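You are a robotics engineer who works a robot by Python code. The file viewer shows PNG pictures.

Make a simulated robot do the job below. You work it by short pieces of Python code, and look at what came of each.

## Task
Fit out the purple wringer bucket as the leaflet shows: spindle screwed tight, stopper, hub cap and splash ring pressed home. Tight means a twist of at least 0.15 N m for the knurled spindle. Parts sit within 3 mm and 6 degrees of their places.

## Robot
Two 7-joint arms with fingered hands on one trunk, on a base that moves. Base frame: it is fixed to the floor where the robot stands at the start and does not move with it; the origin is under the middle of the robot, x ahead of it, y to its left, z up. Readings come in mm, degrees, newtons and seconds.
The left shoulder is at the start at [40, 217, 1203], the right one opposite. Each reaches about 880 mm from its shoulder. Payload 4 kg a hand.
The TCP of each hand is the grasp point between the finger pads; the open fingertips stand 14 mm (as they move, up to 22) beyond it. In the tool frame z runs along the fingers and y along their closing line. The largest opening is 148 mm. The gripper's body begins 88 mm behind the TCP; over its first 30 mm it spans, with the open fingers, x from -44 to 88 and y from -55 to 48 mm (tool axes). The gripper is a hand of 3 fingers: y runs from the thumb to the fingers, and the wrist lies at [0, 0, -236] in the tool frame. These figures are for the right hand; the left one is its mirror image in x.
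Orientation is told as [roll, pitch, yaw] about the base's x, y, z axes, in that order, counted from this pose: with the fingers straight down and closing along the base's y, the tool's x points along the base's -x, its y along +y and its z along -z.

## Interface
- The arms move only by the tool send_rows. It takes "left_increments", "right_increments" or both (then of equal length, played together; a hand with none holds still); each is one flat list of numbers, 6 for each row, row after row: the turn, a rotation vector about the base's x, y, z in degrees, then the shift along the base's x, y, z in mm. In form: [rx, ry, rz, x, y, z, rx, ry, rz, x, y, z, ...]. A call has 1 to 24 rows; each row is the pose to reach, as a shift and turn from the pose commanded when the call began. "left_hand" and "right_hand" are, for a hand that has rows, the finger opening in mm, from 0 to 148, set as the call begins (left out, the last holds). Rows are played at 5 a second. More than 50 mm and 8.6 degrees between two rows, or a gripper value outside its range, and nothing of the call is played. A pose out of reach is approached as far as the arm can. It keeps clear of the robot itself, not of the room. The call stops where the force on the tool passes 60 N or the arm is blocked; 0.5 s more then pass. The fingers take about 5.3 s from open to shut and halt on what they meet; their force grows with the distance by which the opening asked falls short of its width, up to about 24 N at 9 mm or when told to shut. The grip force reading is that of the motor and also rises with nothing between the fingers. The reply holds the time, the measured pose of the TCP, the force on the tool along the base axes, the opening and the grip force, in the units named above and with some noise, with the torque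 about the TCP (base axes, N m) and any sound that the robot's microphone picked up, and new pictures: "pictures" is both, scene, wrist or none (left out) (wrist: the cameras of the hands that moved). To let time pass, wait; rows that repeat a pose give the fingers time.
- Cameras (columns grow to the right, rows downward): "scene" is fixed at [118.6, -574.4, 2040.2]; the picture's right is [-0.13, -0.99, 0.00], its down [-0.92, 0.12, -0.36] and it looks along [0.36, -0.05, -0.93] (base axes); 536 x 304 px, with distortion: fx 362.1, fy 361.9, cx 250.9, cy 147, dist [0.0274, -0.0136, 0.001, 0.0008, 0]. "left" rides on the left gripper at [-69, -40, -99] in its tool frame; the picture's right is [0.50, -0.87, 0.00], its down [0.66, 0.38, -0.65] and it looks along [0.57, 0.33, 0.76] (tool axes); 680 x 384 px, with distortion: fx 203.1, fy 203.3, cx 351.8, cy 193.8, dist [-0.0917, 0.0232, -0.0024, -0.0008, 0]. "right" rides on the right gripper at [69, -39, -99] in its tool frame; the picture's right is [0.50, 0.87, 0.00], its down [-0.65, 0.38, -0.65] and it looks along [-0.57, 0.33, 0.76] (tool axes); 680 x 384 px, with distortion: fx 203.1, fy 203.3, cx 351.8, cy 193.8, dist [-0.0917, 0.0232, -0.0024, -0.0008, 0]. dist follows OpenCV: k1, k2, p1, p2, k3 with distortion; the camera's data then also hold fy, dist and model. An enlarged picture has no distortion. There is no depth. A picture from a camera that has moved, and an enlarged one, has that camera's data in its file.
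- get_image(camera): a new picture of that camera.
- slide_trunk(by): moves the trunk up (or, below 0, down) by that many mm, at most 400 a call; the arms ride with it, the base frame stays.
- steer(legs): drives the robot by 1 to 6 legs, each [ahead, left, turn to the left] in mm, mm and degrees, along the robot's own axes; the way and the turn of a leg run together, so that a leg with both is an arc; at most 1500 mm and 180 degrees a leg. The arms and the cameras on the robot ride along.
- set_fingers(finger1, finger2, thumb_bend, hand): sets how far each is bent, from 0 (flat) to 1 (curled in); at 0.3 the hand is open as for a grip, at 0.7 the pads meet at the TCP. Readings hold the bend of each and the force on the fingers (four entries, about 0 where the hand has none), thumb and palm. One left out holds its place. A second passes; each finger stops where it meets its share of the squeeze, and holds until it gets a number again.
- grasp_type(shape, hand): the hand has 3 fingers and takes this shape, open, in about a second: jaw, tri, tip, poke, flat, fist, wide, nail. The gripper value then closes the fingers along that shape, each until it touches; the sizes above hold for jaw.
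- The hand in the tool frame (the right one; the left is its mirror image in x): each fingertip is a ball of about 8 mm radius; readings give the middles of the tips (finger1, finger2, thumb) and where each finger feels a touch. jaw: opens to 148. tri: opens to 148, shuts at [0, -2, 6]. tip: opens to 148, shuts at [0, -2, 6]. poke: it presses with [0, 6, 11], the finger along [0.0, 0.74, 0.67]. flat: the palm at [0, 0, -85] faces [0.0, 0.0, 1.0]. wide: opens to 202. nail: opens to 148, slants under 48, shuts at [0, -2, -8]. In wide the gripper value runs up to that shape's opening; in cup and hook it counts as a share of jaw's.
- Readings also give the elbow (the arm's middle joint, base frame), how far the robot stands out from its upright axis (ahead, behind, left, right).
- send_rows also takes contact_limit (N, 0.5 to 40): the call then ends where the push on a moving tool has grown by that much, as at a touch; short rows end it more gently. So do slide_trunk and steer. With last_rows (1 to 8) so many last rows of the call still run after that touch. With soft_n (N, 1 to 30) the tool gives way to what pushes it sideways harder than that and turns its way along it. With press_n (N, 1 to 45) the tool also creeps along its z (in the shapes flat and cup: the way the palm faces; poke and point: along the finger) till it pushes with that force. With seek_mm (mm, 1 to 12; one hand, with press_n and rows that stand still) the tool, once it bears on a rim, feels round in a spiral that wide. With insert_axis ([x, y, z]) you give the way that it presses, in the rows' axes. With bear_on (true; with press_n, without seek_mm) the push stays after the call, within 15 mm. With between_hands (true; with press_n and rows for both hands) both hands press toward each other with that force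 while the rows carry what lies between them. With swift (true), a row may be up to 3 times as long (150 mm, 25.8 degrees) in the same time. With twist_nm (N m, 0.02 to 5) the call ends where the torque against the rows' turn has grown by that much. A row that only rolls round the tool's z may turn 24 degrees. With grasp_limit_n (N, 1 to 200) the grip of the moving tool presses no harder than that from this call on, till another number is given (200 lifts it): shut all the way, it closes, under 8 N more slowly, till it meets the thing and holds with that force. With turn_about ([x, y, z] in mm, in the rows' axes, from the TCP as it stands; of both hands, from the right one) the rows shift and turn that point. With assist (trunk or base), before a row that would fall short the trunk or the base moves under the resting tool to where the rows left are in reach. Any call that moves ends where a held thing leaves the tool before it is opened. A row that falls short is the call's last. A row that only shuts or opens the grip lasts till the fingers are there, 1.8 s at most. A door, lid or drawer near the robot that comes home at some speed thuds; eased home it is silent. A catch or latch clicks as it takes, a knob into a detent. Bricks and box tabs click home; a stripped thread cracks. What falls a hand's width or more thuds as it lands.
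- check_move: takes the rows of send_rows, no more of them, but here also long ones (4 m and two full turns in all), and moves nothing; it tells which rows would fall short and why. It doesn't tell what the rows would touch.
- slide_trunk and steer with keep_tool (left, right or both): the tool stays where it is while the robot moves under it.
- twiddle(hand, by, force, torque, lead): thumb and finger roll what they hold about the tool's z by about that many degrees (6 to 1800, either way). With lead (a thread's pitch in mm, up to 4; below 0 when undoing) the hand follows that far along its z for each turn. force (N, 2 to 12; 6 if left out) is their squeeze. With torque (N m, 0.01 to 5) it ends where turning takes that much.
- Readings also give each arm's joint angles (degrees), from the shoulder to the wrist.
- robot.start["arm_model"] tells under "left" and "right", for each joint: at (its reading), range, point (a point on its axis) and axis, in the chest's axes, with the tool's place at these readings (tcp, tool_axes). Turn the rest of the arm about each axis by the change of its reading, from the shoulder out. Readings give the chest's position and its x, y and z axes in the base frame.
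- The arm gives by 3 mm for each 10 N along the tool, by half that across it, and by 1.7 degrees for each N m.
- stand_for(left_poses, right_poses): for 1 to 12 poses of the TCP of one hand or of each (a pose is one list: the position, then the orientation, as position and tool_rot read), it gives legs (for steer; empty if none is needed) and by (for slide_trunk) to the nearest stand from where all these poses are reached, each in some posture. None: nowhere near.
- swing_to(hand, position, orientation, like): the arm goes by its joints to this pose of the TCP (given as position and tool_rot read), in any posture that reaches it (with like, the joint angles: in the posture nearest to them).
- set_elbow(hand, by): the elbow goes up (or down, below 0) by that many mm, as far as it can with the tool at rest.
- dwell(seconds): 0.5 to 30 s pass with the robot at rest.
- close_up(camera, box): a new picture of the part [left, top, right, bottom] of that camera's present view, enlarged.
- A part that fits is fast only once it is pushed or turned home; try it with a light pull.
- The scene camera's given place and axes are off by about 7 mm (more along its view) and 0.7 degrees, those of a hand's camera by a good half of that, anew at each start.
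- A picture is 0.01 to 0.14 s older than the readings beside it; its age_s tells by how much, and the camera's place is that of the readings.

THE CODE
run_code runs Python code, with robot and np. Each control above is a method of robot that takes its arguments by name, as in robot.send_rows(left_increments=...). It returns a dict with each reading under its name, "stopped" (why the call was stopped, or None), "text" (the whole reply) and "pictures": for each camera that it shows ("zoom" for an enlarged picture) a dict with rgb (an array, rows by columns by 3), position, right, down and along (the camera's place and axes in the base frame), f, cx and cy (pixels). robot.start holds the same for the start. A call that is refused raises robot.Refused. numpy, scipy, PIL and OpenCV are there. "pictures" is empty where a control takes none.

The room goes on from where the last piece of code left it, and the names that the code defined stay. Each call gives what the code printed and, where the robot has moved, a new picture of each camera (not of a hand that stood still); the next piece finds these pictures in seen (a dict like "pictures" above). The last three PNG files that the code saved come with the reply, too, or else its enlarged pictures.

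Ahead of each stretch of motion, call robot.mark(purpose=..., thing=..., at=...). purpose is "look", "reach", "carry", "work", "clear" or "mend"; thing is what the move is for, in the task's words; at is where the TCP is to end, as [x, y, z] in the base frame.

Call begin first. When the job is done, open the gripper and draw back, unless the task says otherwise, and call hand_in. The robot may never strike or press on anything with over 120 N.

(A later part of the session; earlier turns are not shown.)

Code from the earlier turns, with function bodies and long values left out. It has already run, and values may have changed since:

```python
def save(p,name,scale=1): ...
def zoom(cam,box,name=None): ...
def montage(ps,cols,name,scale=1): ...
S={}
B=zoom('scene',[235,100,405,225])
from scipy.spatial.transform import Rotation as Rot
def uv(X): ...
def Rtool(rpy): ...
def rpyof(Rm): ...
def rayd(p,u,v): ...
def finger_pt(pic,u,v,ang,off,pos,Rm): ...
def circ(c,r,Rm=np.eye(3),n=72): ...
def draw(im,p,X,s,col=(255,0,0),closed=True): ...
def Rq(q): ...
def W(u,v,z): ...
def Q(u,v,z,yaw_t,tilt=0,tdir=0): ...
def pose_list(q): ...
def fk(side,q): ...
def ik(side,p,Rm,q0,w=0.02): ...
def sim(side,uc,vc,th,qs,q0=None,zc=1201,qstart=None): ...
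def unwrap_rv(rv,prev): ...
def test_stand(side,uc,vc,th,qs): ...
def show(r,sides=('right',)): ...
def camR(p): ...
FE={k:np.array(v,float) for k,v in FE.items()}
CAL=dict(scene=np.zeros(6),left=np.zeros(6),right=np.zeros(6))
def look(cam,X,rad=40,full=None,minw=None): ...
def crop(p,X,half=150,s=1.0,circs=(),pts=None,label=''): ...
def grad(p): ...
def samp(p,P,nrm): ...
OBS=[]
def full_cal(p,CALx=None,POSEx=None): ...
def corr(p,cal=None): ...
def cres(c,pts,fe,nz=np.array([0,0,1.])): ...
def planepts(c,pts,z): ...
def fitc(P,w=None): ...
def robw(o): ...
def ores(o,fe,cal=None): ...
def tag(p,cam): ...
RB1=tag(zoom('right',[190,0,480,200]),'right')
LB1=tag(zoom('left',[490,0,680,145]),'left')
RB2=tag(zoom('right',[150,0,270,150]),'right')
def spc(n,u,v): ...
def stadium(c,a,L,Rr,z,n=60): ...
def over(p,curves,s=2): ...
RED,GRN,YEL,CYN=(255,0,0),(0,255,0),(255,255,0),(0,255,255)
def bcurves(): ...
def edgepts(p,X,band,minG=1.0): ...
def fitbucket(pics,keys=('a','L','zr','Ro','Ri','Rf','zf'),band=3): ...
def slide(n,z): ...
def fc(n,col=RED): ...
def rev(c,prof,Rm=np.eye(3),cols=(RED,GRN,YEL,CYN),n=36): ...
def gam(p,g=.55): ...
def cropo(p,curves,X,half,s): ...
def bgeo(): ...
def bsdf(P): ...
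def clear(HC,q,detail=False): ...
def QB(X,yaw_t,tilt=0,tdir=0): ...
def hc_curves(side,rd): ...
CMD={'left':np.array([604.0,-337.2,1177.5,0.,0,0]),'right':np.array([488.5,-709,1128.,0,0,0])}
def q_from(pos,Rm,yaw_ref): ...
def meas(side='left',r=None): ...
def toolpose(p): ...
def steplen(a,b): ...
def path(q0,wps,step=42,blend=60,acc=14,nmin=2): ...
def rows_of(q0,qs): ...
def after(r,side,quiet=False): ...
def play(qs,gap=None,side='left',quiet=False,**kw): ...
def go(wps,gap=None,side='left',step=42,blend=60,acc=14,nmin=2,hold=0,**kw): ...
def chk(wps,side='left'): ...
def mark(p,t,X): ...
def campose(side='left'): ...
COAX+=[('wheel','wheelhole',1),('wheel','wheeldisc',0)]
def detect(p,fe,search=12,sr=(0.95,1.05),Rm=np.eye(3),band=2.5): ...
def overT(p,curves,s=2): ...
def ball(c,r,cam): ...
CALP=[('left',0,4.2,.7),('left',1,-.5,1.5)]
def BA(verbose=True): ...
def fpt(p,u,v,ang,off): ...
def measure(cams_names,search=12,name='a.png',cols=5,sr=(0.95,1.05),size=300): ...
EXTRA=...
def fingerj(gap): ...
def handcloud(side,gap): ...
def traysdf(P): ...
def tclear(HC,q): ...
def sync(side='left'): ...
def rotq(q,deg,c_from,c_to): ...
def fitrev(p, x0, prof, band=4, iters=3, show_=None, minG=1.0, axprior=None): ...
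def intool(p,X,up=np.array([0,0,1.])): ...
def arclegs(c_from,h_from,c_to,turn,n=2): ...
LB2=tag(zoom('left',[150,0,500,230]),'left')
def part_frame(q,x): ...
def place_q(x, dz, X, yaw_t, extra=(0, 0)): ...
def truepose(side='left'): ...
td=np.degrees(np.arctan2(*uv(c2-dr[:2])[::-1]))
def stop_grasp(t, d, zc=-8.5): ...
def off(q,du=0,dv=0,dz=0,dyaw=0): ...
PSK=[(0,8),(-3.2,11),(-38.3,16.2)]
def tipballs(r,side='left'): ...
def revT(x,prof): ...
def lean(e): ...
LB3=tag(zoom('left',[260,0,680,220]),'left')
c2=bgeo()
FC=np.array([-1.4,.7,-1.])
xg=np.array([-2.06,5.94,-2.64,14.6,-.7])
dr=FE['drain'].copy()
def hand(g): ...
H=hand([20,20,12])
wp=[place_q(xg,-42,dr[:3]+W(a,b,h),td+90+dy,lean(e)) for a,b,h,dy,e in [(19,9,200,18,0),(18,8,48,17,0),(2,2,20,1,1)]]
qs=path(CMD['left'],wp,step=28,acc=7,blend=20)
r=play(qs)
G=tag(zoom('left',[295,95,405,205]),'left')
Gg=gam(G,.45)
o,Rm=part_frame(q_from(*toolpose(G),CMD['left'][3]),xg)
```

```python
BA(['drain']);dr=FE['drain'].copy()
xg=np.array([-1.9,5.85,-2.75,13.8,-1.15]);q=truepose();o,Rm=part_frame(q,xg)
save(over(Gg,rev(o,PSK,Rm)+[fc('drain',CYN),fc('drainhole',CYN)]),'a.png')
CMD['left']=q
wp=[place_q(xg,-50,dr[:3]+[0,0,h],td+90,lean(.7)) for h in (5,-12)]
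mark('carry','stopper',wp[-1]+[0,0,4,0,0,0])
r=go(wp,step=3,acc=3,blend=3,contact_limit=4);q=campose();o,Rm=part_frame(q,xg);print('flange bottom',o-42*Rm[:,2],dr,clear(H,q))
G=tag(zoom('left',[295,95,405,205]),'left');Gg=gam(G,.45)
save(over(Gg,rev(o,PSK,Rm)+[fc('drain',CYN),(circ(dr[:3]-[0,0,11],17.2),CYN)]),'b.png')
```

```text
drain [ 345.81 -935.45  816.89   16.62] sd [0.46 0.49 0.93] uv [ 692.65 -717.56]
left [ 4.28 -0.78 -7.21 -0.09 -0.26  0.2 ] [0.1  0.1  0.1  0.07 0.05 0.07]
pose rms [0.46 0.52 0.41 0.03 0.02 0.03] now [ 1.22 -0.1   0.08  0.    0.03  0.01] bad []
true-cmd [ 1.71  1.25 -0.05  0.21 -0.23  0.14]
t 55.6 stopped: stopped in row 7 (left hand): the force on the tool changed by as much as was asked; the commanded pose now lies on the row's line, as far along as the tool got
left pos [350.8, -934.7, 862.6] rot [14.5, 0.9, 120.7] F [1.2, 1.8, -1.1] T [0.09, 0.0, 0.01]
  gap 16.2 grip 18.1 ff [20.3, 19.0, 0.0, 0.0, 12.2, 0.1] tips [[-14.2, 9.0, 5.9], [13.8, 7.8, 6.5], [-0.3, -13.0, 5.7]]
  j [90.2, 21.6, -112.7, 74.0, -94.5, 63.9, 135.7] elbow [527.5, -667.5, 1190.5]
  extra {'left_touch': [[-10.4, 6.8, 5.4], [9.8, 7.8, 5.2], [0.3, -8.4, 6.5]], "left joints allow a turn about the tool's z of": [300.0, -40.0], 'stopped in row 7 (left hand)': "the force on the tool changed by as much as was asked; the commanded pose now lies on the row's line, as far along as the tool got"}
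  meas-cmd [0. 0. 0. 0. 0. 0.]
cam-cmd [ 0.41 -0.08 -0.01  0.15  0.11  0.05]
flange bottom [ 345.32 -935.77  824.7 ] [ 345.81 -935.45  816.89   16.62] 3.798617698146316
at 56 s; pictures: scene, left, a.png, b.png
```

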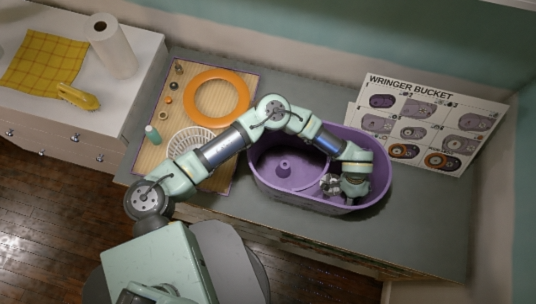

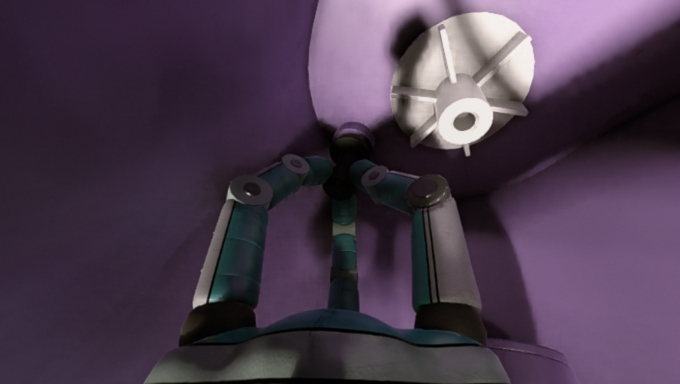

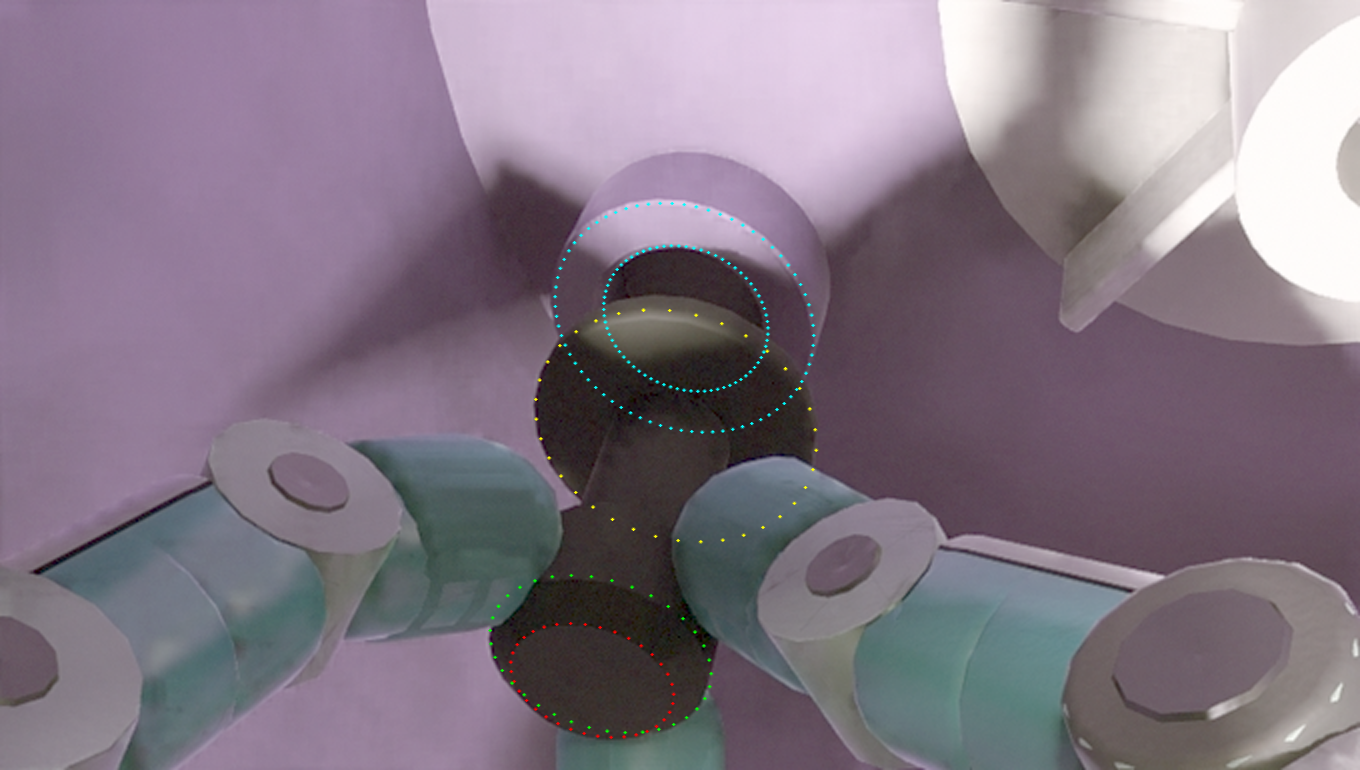

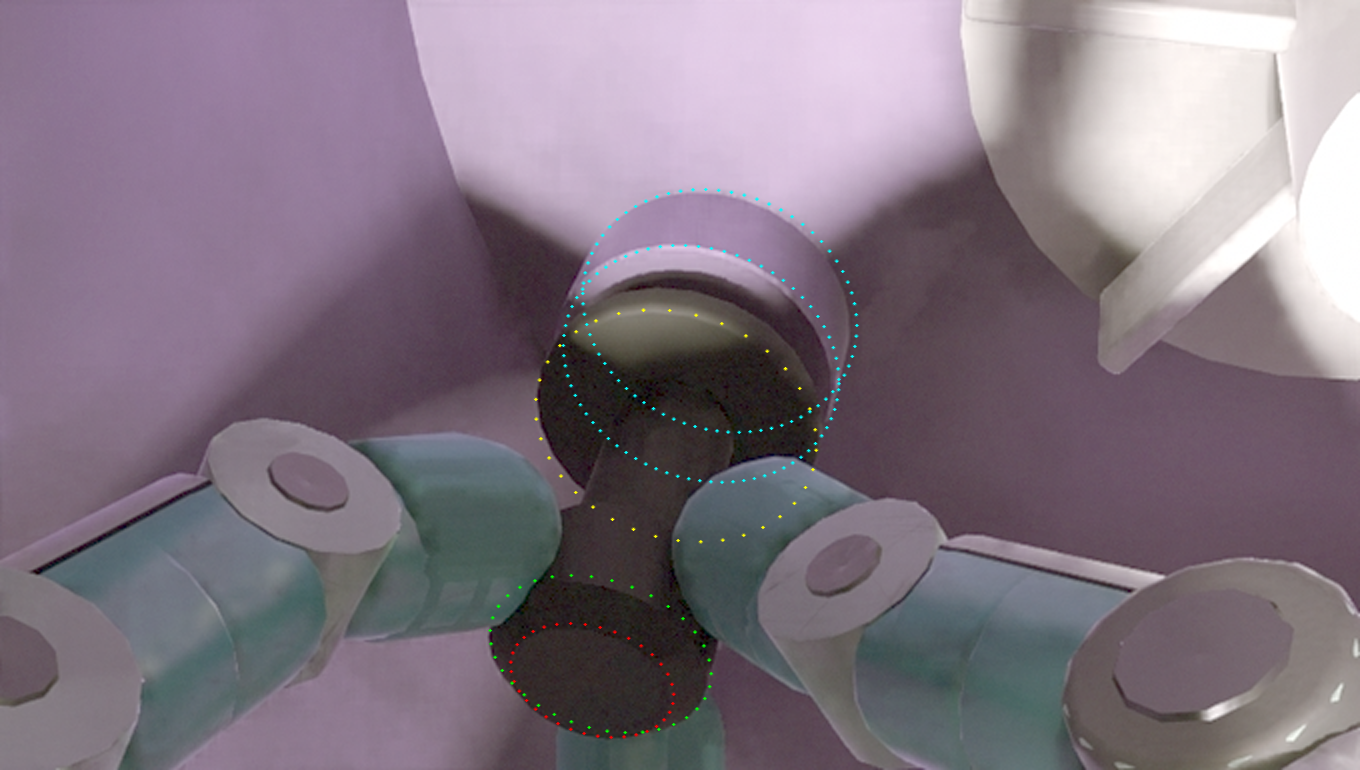

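```python
q=CMD['left'].copy();q[:3]+=[.9,1.3,0]
mark('work','stopper',q-[0,0,8,0,0,0])
r=play([q]*7,press_n=20,insert_axis=[0,0,-1])
q=campose();o,Rm=part_frame(q,xg);print('flange bottom',o-42*Rm[:,2],dr,clear(H,q))
G=tag(zoom('left',[295,95,405,205]),'left');Gg=gam(G,.45)
save(over(Gg,rev(dr[:3]+[0,0,42],PSK)+[fc('drain',CYN),(circ(dr[:3]-[0,0,11],17.2),CYN)]),'b.png')
```

```text
t 57.2 stopped: None
left pos [351.4, -934.9, 854.5] rot [15.2, 1.3, 120.8] F [-0.3, 4.7, 17.8] T [0.0, 0.04, 0.01]
  gap 16.6 grip 18.4 ff [21.4, 18.8, 0.1, 0.0, 18.9, 0.1] tips [[-14.2, 9.0, 5.9], [13.8, 7.8, 6.5], [0.2, -12.5, 4.3]]
  j [89.0, 21.7, -112.4, 73.3, -94.7, 62.7, 135.4] elbow [528.6, -669.1, 1185.3]
  extra {'left_mean force': [-0.07, 3.16, 12.21], 'left_touch': [[-11.0, 6.5, 4.5], [10.6, 8.4, 4.3], [0.1, -6.7, 5.1]], 'right_mean force': [0.12, 0.06, -0.1], "left joints allow a turn about the tool's z of": [300.0, -40.0], 'heard': 'snap'}
  meas-cmd [0. 0. 0. 0. 0. 0.]
cam-cmd [ 0.26 -0.08  0.06  0.16 -0.    0.08]
flange bottom [ 345.58 -936.46  816.72] [ 345.81 -935.45  816.89   16.62] 3.925302123936987
at 57 s; pictures: scene, left, b.png
```

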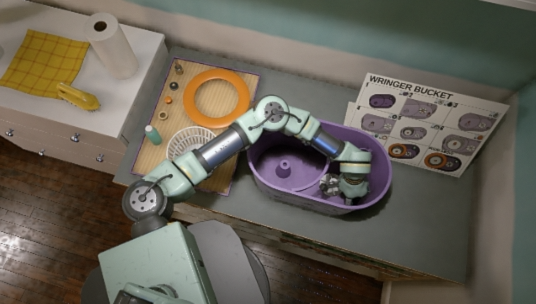

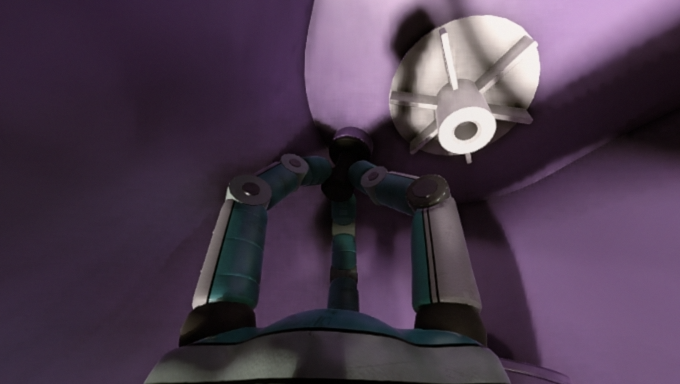

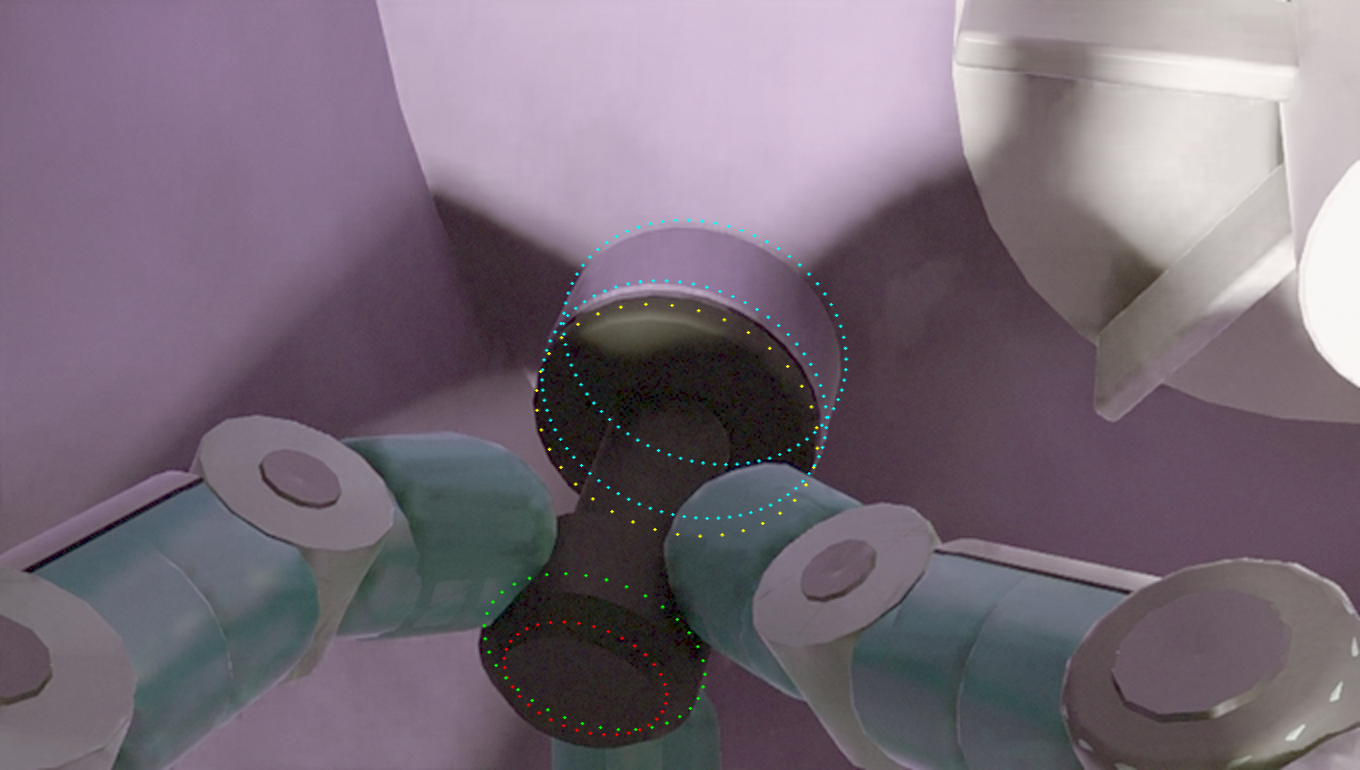

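```python
def lightpull(thing,target=-3.0,maxup=10):
    z0=CMD['left'][2];mark('work',thing,CMD['left']+[0,0,2,0,0,0]);dz=2.0
    for i in range(3):
        q=off(CMD['left'],0,0,dz);r=play([q,q],quiet=True);F=r['left_contact_force']
        print('up',round(q[2]-z0,1),'pos',r['left_position'],'F',F,r.get('left_mean force'),r.get('heard'),r['stopped'])
        if F[2]<target+.8 or q[2]-z0>maxup or abs(F[2])<.7 and i>0: break
        dz=min(6,(F[2]-target)*.36)
    return r
r=lightpull('stopper')
G=tag(zoom('left',[295,95,405,205]),'left');Gg=gam(G,.45)
save(over(Gg,rev(dr[:3]+[0,0,42],PSK)+[fc('drain',CYN),(circ(dr[:3]-[0,0,11],17.2),CYN)]),'b.png')
```

```text
up 2.0 pos [351.3, -935.0, 854.6] F [0.1, 5.1, 17.6] None None None
up 8.0 pos [351.0, -934.7, 854.9] F [-0.6, 3.5, 9.3] None None None
up 12.4 pos [350.9, -934.6, 855.4] F [-2.1, 1.3, 1.6] None None None
at 59 s; pictures: scene, b.png
```

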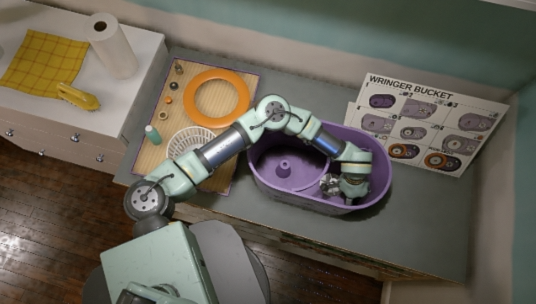

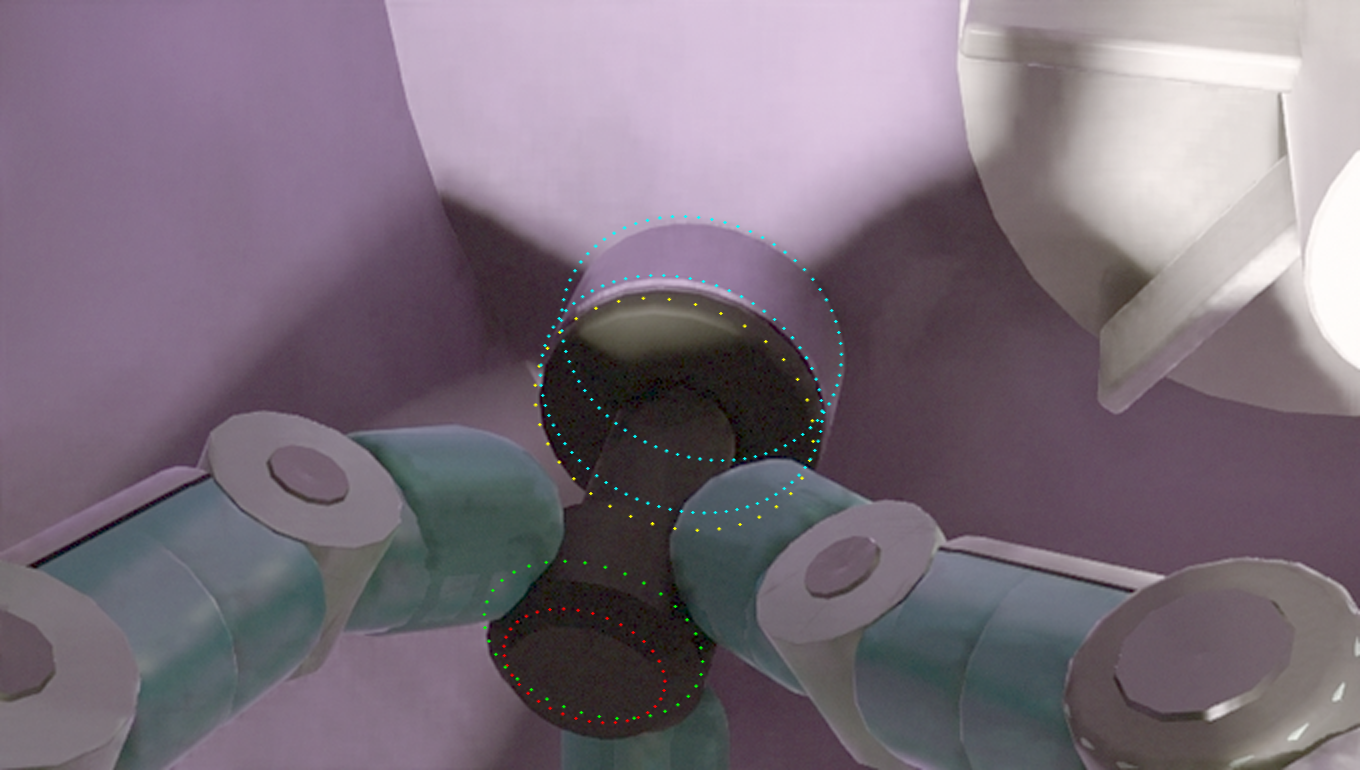

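```python
q=off(CMD['left'],0,0,3.2);r=play([q,q])
CMD['left']=meas();q0=CMD['left'].copy();H=hand(28)
def adj(q,du,dv,dz,dyaw):
    o=off(q,du,dv,dz,dyaw);o[4:]=Rot.from_euler('z',dyaw,degrees=True).as_matrix()[:2,:2]@q[4:];return o
wp=[adj(q0,0,0,18,0),adj(q0,16,8,50,16),adj(q0,19,9,195,18)]
qs=np.vstack([[off(q0,0,0,-2)],path(q0,wp,step=32,acc=7,blend=[8,15])]);print(len(qs),[round(clear(H,q),1) for q in qs])
```

```text
t 59.4 stopped: None
left pos [353.0, -933.6, 857.9] rot [14.6, 0.9, 120.8] F [-1.5, -1.2, -4.7] T [0.03, 0.0, 0.01]
  gap 16.1 grip 17.7 ff [17.1, 16.7, 0.0, 0.0, 15.2, 0.0] tips [[-14.9, 9.0, 6.0], [15.6, 8.1, 5.9], [0.3, -13.1, 5.3]]
  j [89.7, 21.8, -112.7, 74.2, -95.0, 63.4, 136.1] elbow [526.3, -666.0, 1190.9]
  extra {'left_touch': [[-10.4, 5.9, 5.3], [8.9, 7.1, 4.7], [0.0, -7.9, 5.0]], "left joints allow a turn about the tool's z of": [300.0, -40.0]}
  meas-cmd [  1.6    1.3  -12.23   0.06  -0.32  -0.64]
13 [np.float64(3.1), np.float64(3.8), np.float64(5.2), np.float64(7.5), np.float64(10.7), np.float64(12.7), np.float64(16.8), np.float64(21.0), np.float64(25.8), np.float64(31.7), np.float64(42.0), np.float64(48.6), np.float64(51.3)]
at 59 s; pictures: scene
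```

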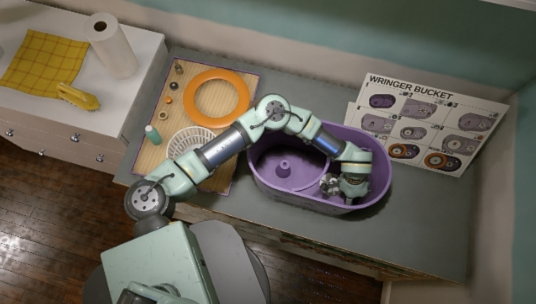

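```python
mark('clear','stopper',wp[-1])
r=play(qs,gap=29);sync()
FE['stopper3']=np.r_[dr[:3]+[0,0,42],8]
measure([('left',['wheel3','hold']),('scene',['ped','wheel3'])],search=4,cols=4,size=300,name='b.png')
a=look('left',dr[:3]+[0,0,20],40);b=look('scene',dr[:3]+[0,0,20],40)
montage([cropo(gam(p,.5),rev(FE['stopper3'],PSK)+[fc('drain',CYN)],dr[:3]+[0,0,20],330,s) for p,s in [(a,2.5),(b,3.5)]],2,'a.png')
co=FE['collar'];print(co)
PSP=[(0,13.4),(-17,13.6),(-17,15.5),(-32,15.5),(0,5.7),(48,5.7),(50,4.5)]
montage([cropo(gam(p,.7),rev(co,PSP),co[:3]+[0,0,8],330,s) for p,s in [(S['spin'],3),(OBS[68]['p'],1.5),(OBS[50]['p'],1.2)]],3,'c.png')
```

```text
t 62.7 stopped: None
left pos [372.6, -933.7, 1054.0] rot [14.6, 1.2, 139.1] F [0.0, 0.5, 0.8] T [0.01, -0.01, -0.03]
  gap 29.2 grip 0.1 ff [0.1, 0.0, 0.0, 0.0, 0.0, 0.1] tips [[-19.6, 11.1, 6.1], [20.2, 12.4, 5.5], [0.0, -22.0, 5.6]]
  j [110.1, 25.6, -109.9, 80.3, -92.8, 80.5, 150.3] elbow [544.2, -635.8, 1308.9]
  extra {"left joints allow a turn about the tool's z of": [320.0, -20.0]}
  meas-cmd [-1.42 -0.7   1.1   0.26 -0.28  0.24]
cam-cmd [ 0.27 -0.82  2.53  0.34 -0.37  0.26]
[ 936.23 -388.21  840.77   13.43]
at 63 s; pictures: scene, left, b.png, a.png, c.png
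```

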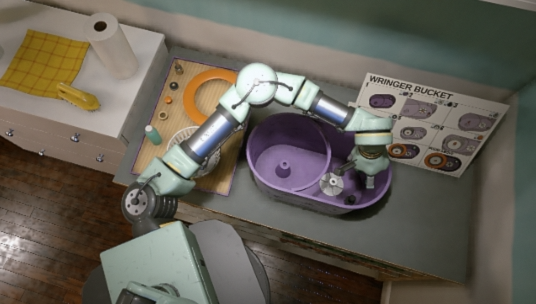

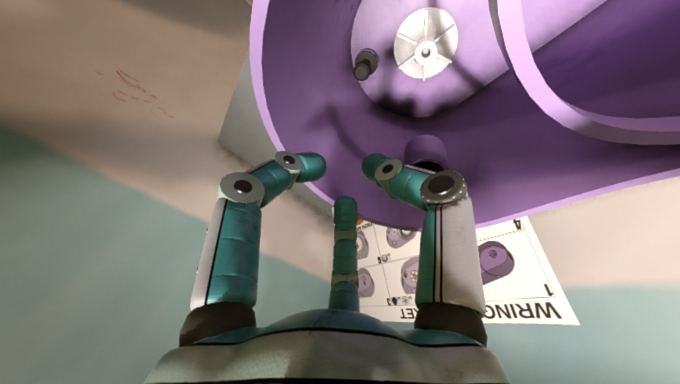

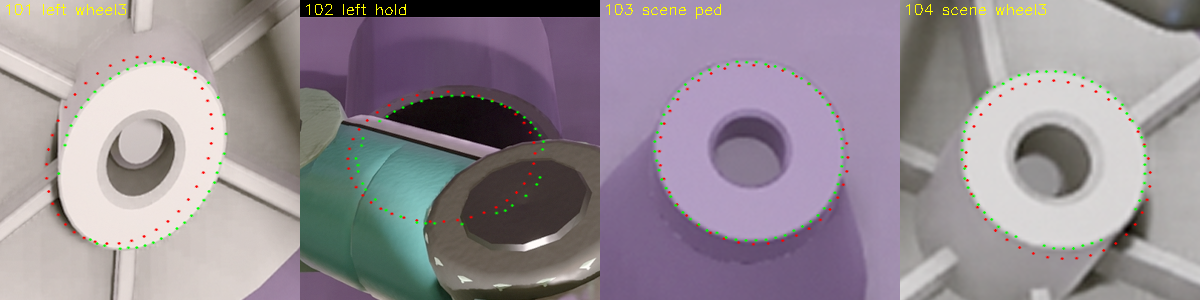

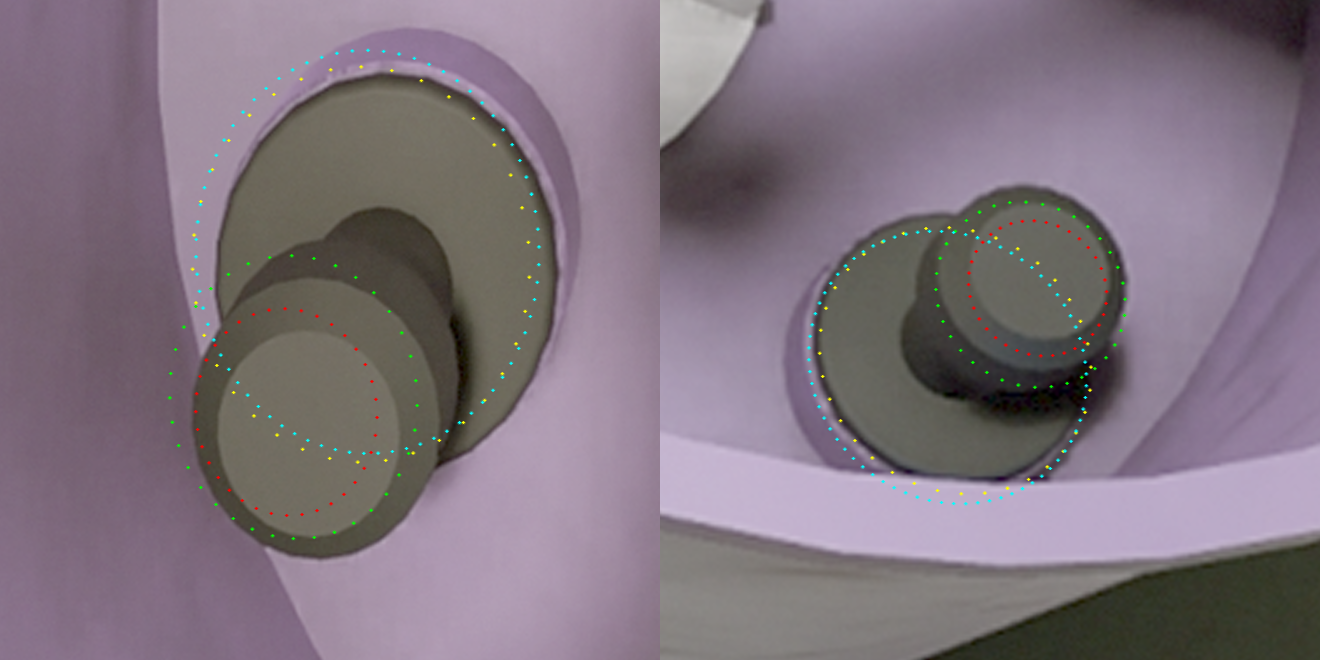

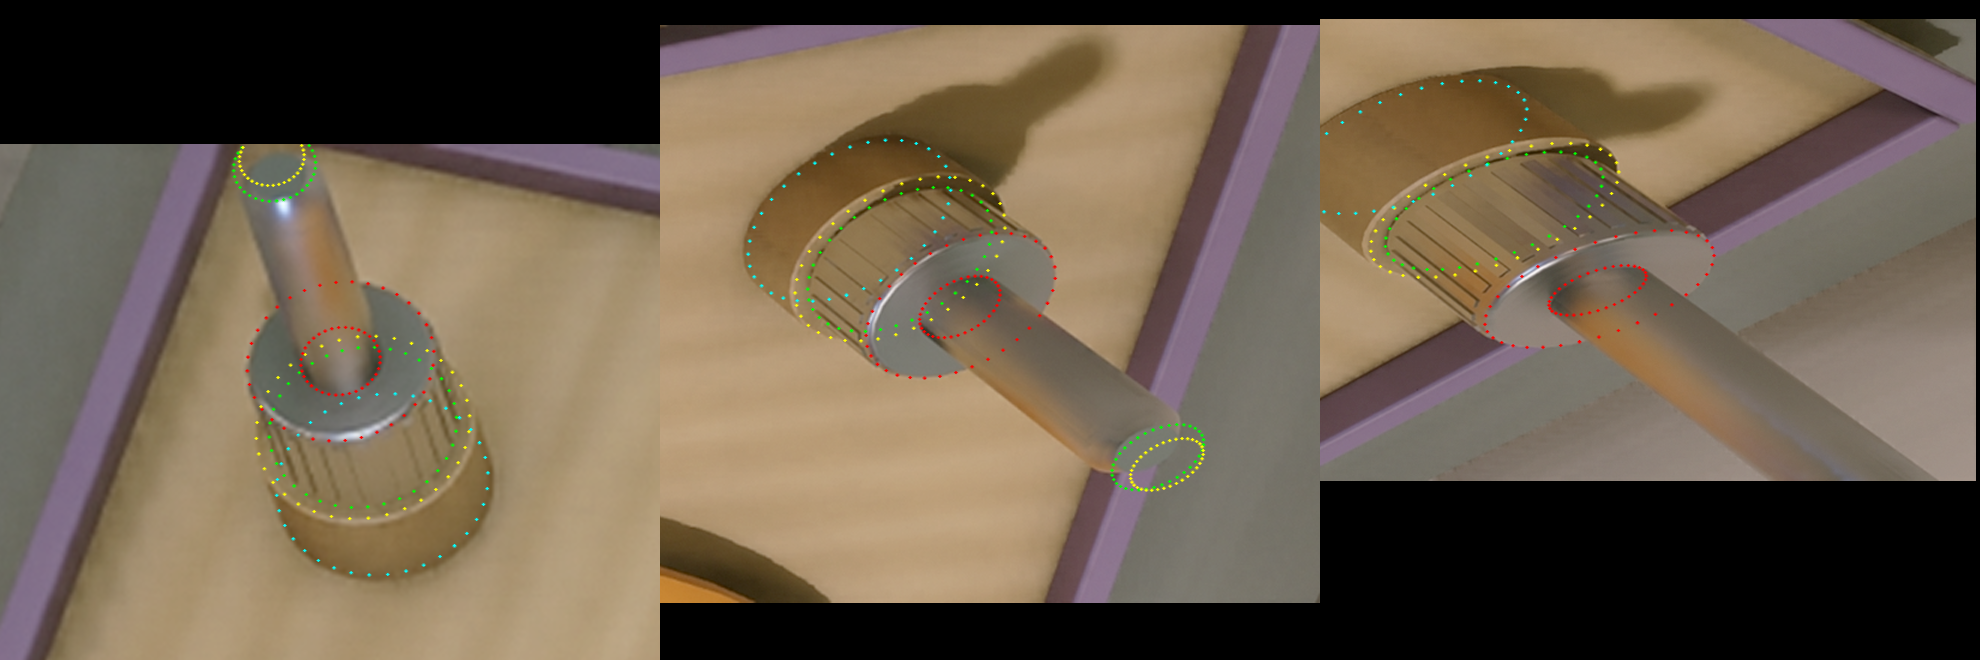

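```python
for i in (101,102,103,104): OBS[i]['ok']=False
FE['ped2']=FE['ped'].copy();OBS[103]['n']='ped2';OBS[103]['ok']=True;EXTRA+=[([('ped',2,1),('ped2',2,-1)],0,.1),([('ped',3,1),('ped2',3,-1)],0,.05)]
def grasp_q(X,depth,yaw_t):
    # upright grip with the fingertip balls 'depth' below X
    return place_q(np.r_[FC+[0,0,6-depth],0,0],0,X,yaw_t)
gq=grasp_q(co,7.5,170);wp=[Q(880,-400,1068,165,7,70),Q(1003,-20,1030,170),off(gq,0,0,90)]
print(chk(wp+[gq]),len(path(CMD['left'],wp,blend=120)))
Wl=tag(zoom('scene',[150,20,280,80]),'scene');save(over(Wl,[(np.array([W(u,v,800) for v in range(-400,120,10)]),c) for u,c in [(1090,RED),(1110,GRN)]]),'a.png')
```

```text
every row is in reach 23
at 63 s; pictures: scene, a.png
```

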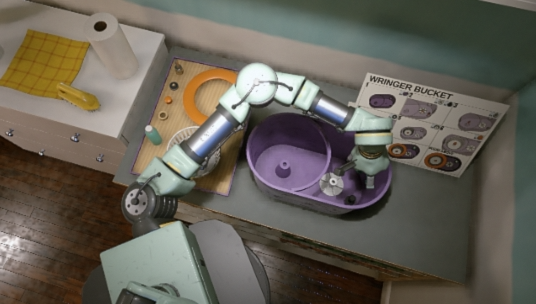

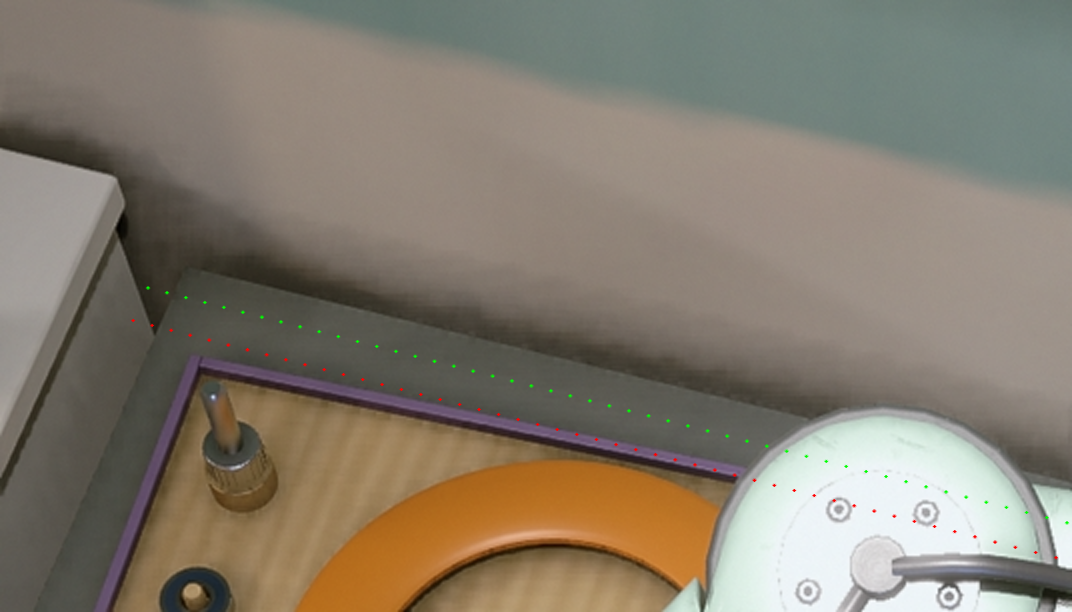

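```python
mark('reach','knurled spindle',gq)
r=go(wp,gap=44,blend=120);campose()
FE['spintop']=np.r_[co[:3]+[0,0,46.5],4.]
measure([('left',['collar','spintop','bear','cap'])],search=4,cols=4,size=350,name='b.png',sr=(.92,1.08))
```

```text
t 68.5 stopped: None
left pos [936.3, -387.1, 926.2] rot [0.0, -0.2, 146.4] F [0.4, 0.8, 0.0] T [-0.02, 0.01, 0.0]
  gap 44.0 grip 0.1 ff [0.0, 0.1, 0.0, 0.0, 0.0, 0.1] tips [[-25.9, 15.2, 6.1], [26.1, 15.0, 6.3], [-0.2, -29.3, 6.3]]
  j [127.5, 93.3, -132.7, 48.5, -119.9, 102.4, 54.6] elbow [680.4, -269.1, 1188.9]
  extra {"left joints allow a turn about the tool's z of": [220.0, -110.0]}
  meas-cmd [-1.48  1.31 -2.07  0.1   0.17 -0.11]
cam-cmd [-0.33  1.18 -1.43  0.06  0.26 -0.08]
at 69 s; pictures: scene, left, b.png
```

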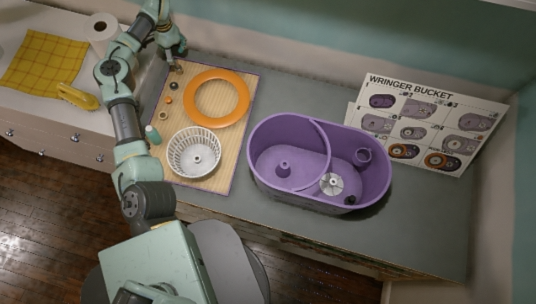

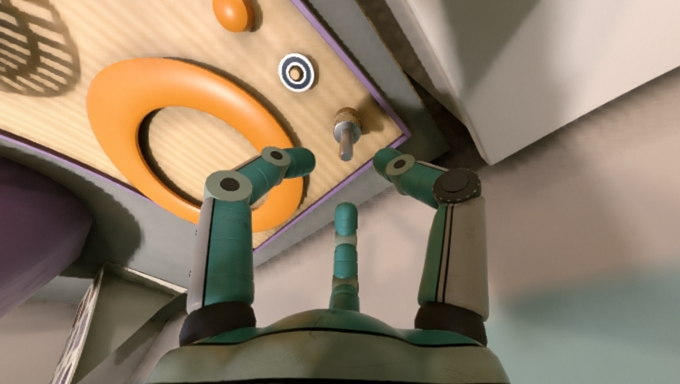

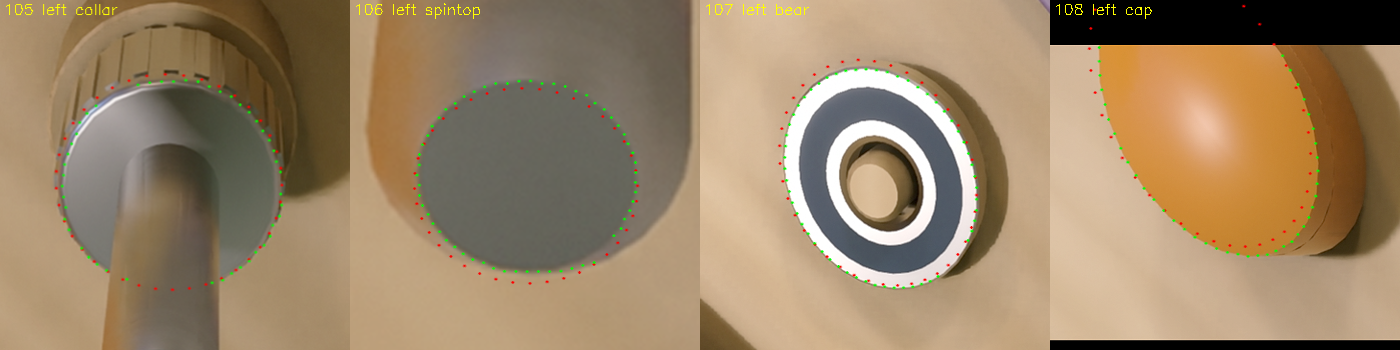

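```python
OBS[108]['ok']=False
RG1=tag(zoom('left',[80,45,315,240]),'left')
BA(['collar','spintop','bear']);co=FE['collar'].copy();CMD['left']=truepose()
gq=grasp_q(co,7.5,170);mark('reach','knurled spindle',gq)
r=go([off(gq,0,0,60),gq],step=20,acc=7,blend=15);campose()
PSP=[(0,13.2),(FE['spintop'][2]-co[2],FE['spintop'][3])]
G=tag(zoom('left',[290,140,400,250]),'left');x0=intool(G,co);print(x0)
xg=fitrev(gam(G,.6),x0,PSP,band=9,axprior=x0[3:]);save(overT(gam(G,.6),revT(xg,PSP)),'a.png')
```

```text
bear [ 870.88 -363.69  816.7    16.81] sd [0.47 0.41 0.56] uv [943.62  17.03]
collar [ 936.38 -388.27  840.42   13.34] sd [0.55 0.45 0.62] uv [1013.48   20.85]
spintop [ 936.29 -388.31  885.79    3.97] sd [0.56 0.47 0.67] uv [1013.41   20.78]
left [ 4.29 -0.78 -7.21 -0.07 -0.27  0.19] [0.1  0.1  0.1  0.07 0.05 0.06]
pose rms [0.45 0.52 0.46 0.03 0.02 0.03] now [ 0.08 -0.09 -0.81  0.02 -0.03  0.01] bad []
true-cmd [-0.59  1.76 -0.9   0.03  0.28 -0.09]
t 70.3 stopped: None
left pos [939.5, -390.1, 837.4] rot [-0.2, 0.0, 146.3] F [0.8, 0.1, -0.3] T [0.0, 0.0, -0.01]
  gap 44.0 grip 0.0 ff [0.1, 0.1, 0.0, 0.0, 0.0, 0.0] tips [[-25.9, 15.2, 6.1], [26.1, 15.0, 6.3], [-0.2, -29.3, 6.3]]
  j [92.2, 84.8, -135.0, 41.2, -76.1, 74.8, 57.5] elbow [689.4, -317.2, 1183.6]
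  extra {"left joints allow a turn about the tool's z of": [230.0, -110.0]}
  meas-cmd [ 1.56 -1.64 -0.52  0.   -0.11 -0.17]
cam-cmd [ 0.23 -1.73  1.62  0.01 -0.14 -0.11]
[-2.55 -0.61 -0.88 -0.17 -0.05]
in hand [-1.96  0.59 -0.67  0.11  0.03] med 0.051 156
at 70 s; pictures: scene, left, a.png
```

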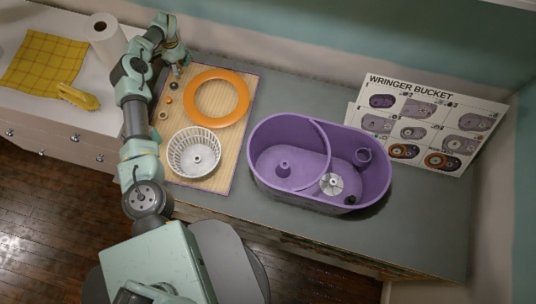

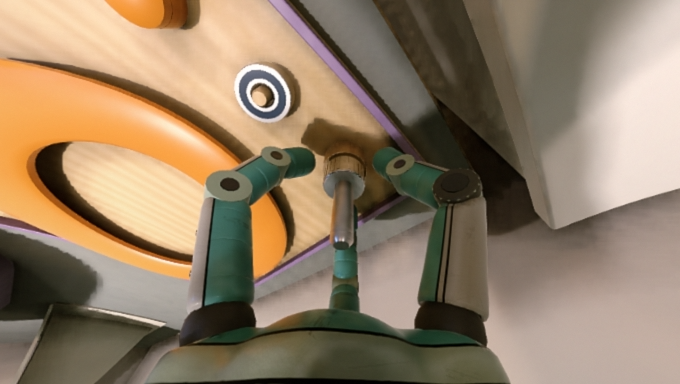

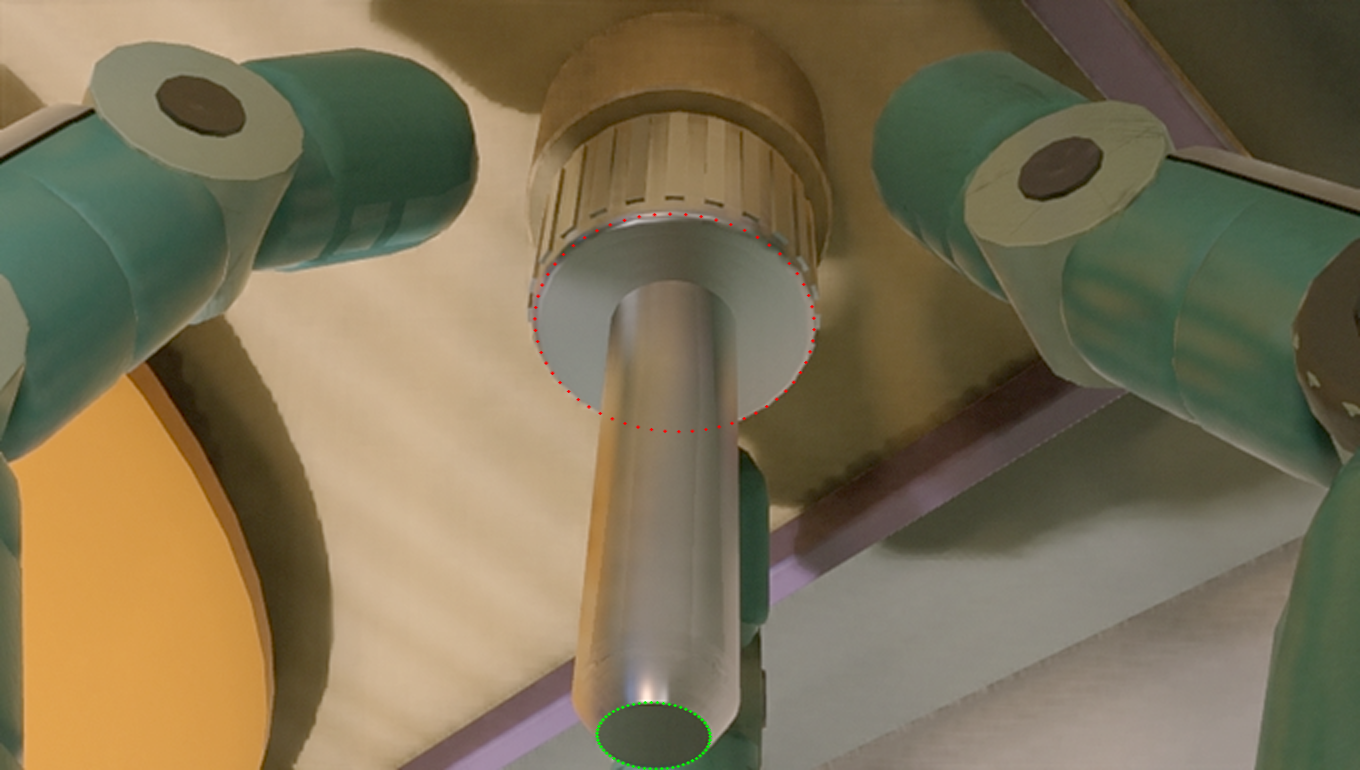

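```python
r=play([CMD['left'].copy()],gap=0,grasp_limit_n=14)
ff=r['left_finger forces'];assert min(ff[0],ff[1],ff[4])>5
G=tag(zoom('left',[285,145,405,265]),'left');xg=fitrev(gam(G,.6),xg,PSP,band=9)
q0=CMD['left'].copy();pd=FE['ped2']
entry=place_q(xg,-17,pd[:3]+[0,0,175],195)
wp=[off(q0,0,0,45),Q(985,-40,1050,172),Q(880,-290,1075,183),entry]
print(chk(wp+[off(entry,0,0,-175)]))
qs=path(q0,wp,step=45,blend=[20,100,100],acc=9);print(len(qs),qs[:4,:3]-q0[:3])
```

```text
t 71.9 stopped: None
left pos [939.6, -389.9, 837.4] rot [-0.3, 0.0, 146.2] F [-0.6, -0.5, 0.3] T [0.0, 0.01, 0.01]
  gap 21.4 grip 10.4 ff [10.1, 8.0, 0.0, 0.0, 9.4, 0.1] tips [[-16.2, 9.8, 6.2], [15.6, 8.6, 5.8], [-0.1, -19.5, 6.0]]
  j [92.3, 84.8, -135.0, 41.2, -76.1, 74.8, 57.5] elbow [689.4, -317.2, 1183.6]
  extra {'left_mean force': [-0.06, -0.04, 0.01], 'left_touch': [[-11.7, 7.2, 5.5], [10.7, 7.1, 5.9], [-0.1, -14.3, 6.4]], 'right_mean force': [-0.01, 0.01, 0.1], "left joints allow a turn about the tool's z of": [230.0, -110.0]}
  meas-cmd [ 1.66 -1.44 -0.52 -0.1  -0.17 -0.25]
in hand [-1.03  1.   -0.44  0.05 -0.03] med 0.068 159
every row is in reach
21 [[  0.     0.     8.5 ]
 [ -0.01  -0.01  25.5 ]
 [ -2.52  -2.13  50.73]
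 [-11.69  -9.9   82.51]]
at 72 s; pictures: scene, left, 389_zoom.png
```

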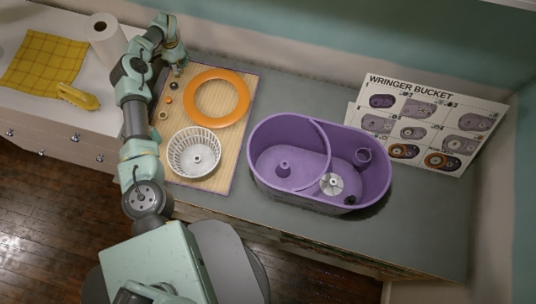

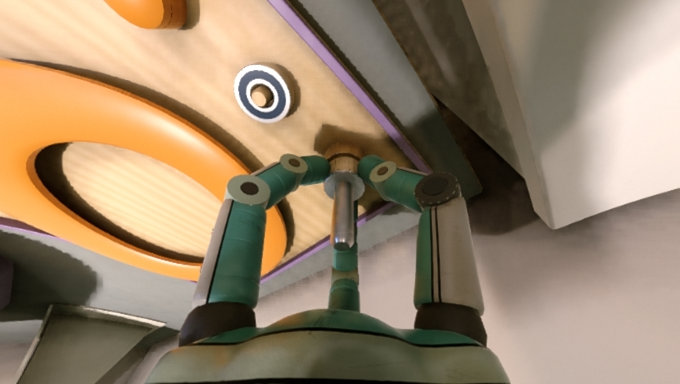

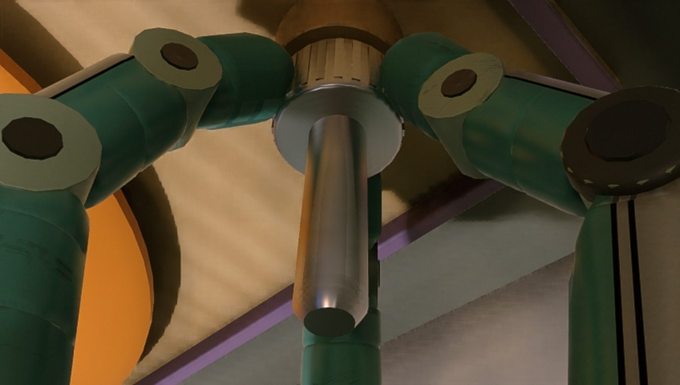

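```python
wp=[off(q0,0,0,45),Q(985,-40,1050,172),Q(880,-290,1082,183),off(entry,0,0,8),off(entry,0,0,-80)]
qs=path(q0,wp,step=45,blend=[20,100,100,45],acc=9)
H=np.vstack([hand(25),[[0,0,28,7,0]]]);cl=[round(clear(H,q)) for q in qs];print(len(qs),cl);assert min(cl)>18 and len(qs)<=24
mark('carry','knurled spindle',pd[:3]+[0,0,27])
r=play(qs);campose()
FE['pedhole2']=np.r_[pd[:3],7.9];COAX.append(('ped2','pedhole2',1))
measure([('left',['ped2','pedhole2'])],search=4,cols=4,size=450,name='b.png',sr=(.97,1.03))
G=tag(zoom('left',[285,140,405,260]),'left');xg=fitrev(gam(G,.6),xg,PSP,band=9);save(overT(gam(G,.6),revT(xg,PSP+[(-17,13.6),(-27,6)])),'a.png')
```

```text
22 [387, 390, 390, 377, 361, 340, 312, 277, 238, 198, 158, 121, 89, 61, 33, 37, 71, 87, 77, 67, 61, 59]
t 77.5 stopped: None
left pos [485.0, -730.6, 991.8] rot [-0.1, 0.1, 171.1] F [-0.3, 0.1, -1.5] T [-0.01, 0.01, -0.01]
  gap 20.6 grip 13.8 ff [14.9, 12.2, 0.0, 0.1, 12.5, 0.0] tips [[-15.8, 11.0, 6.0], [16.3, 10.2, 6.2], [0.4, -18.4, 5.8]]
  j [80.8, 53.6, -72.6, 115.7, -135.5, 126.6, 171.6] elbow [655.7, -513.5, 1172.7]
  extra {'left_touch': [[-12.5, 7.7, 5.3], [9.9, 7.9, 5.7], [0.4, -13.2, 6.0]], "left joints allow a turn about the tool's z of": [360.0, -20.0]}
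  meas-cmd [ 0.23 -1.45  0.52 -0.2  -0.1  -0.13]
cam-cmd [ 0.7  -0.4   1.56 -0.3  -0.01 -0.14]
in hand [-1.36  1.84 -0.67 -0.11  0.91] med 0.059 151
at 78 s; pictures: scene, left, b.png, a.png
```

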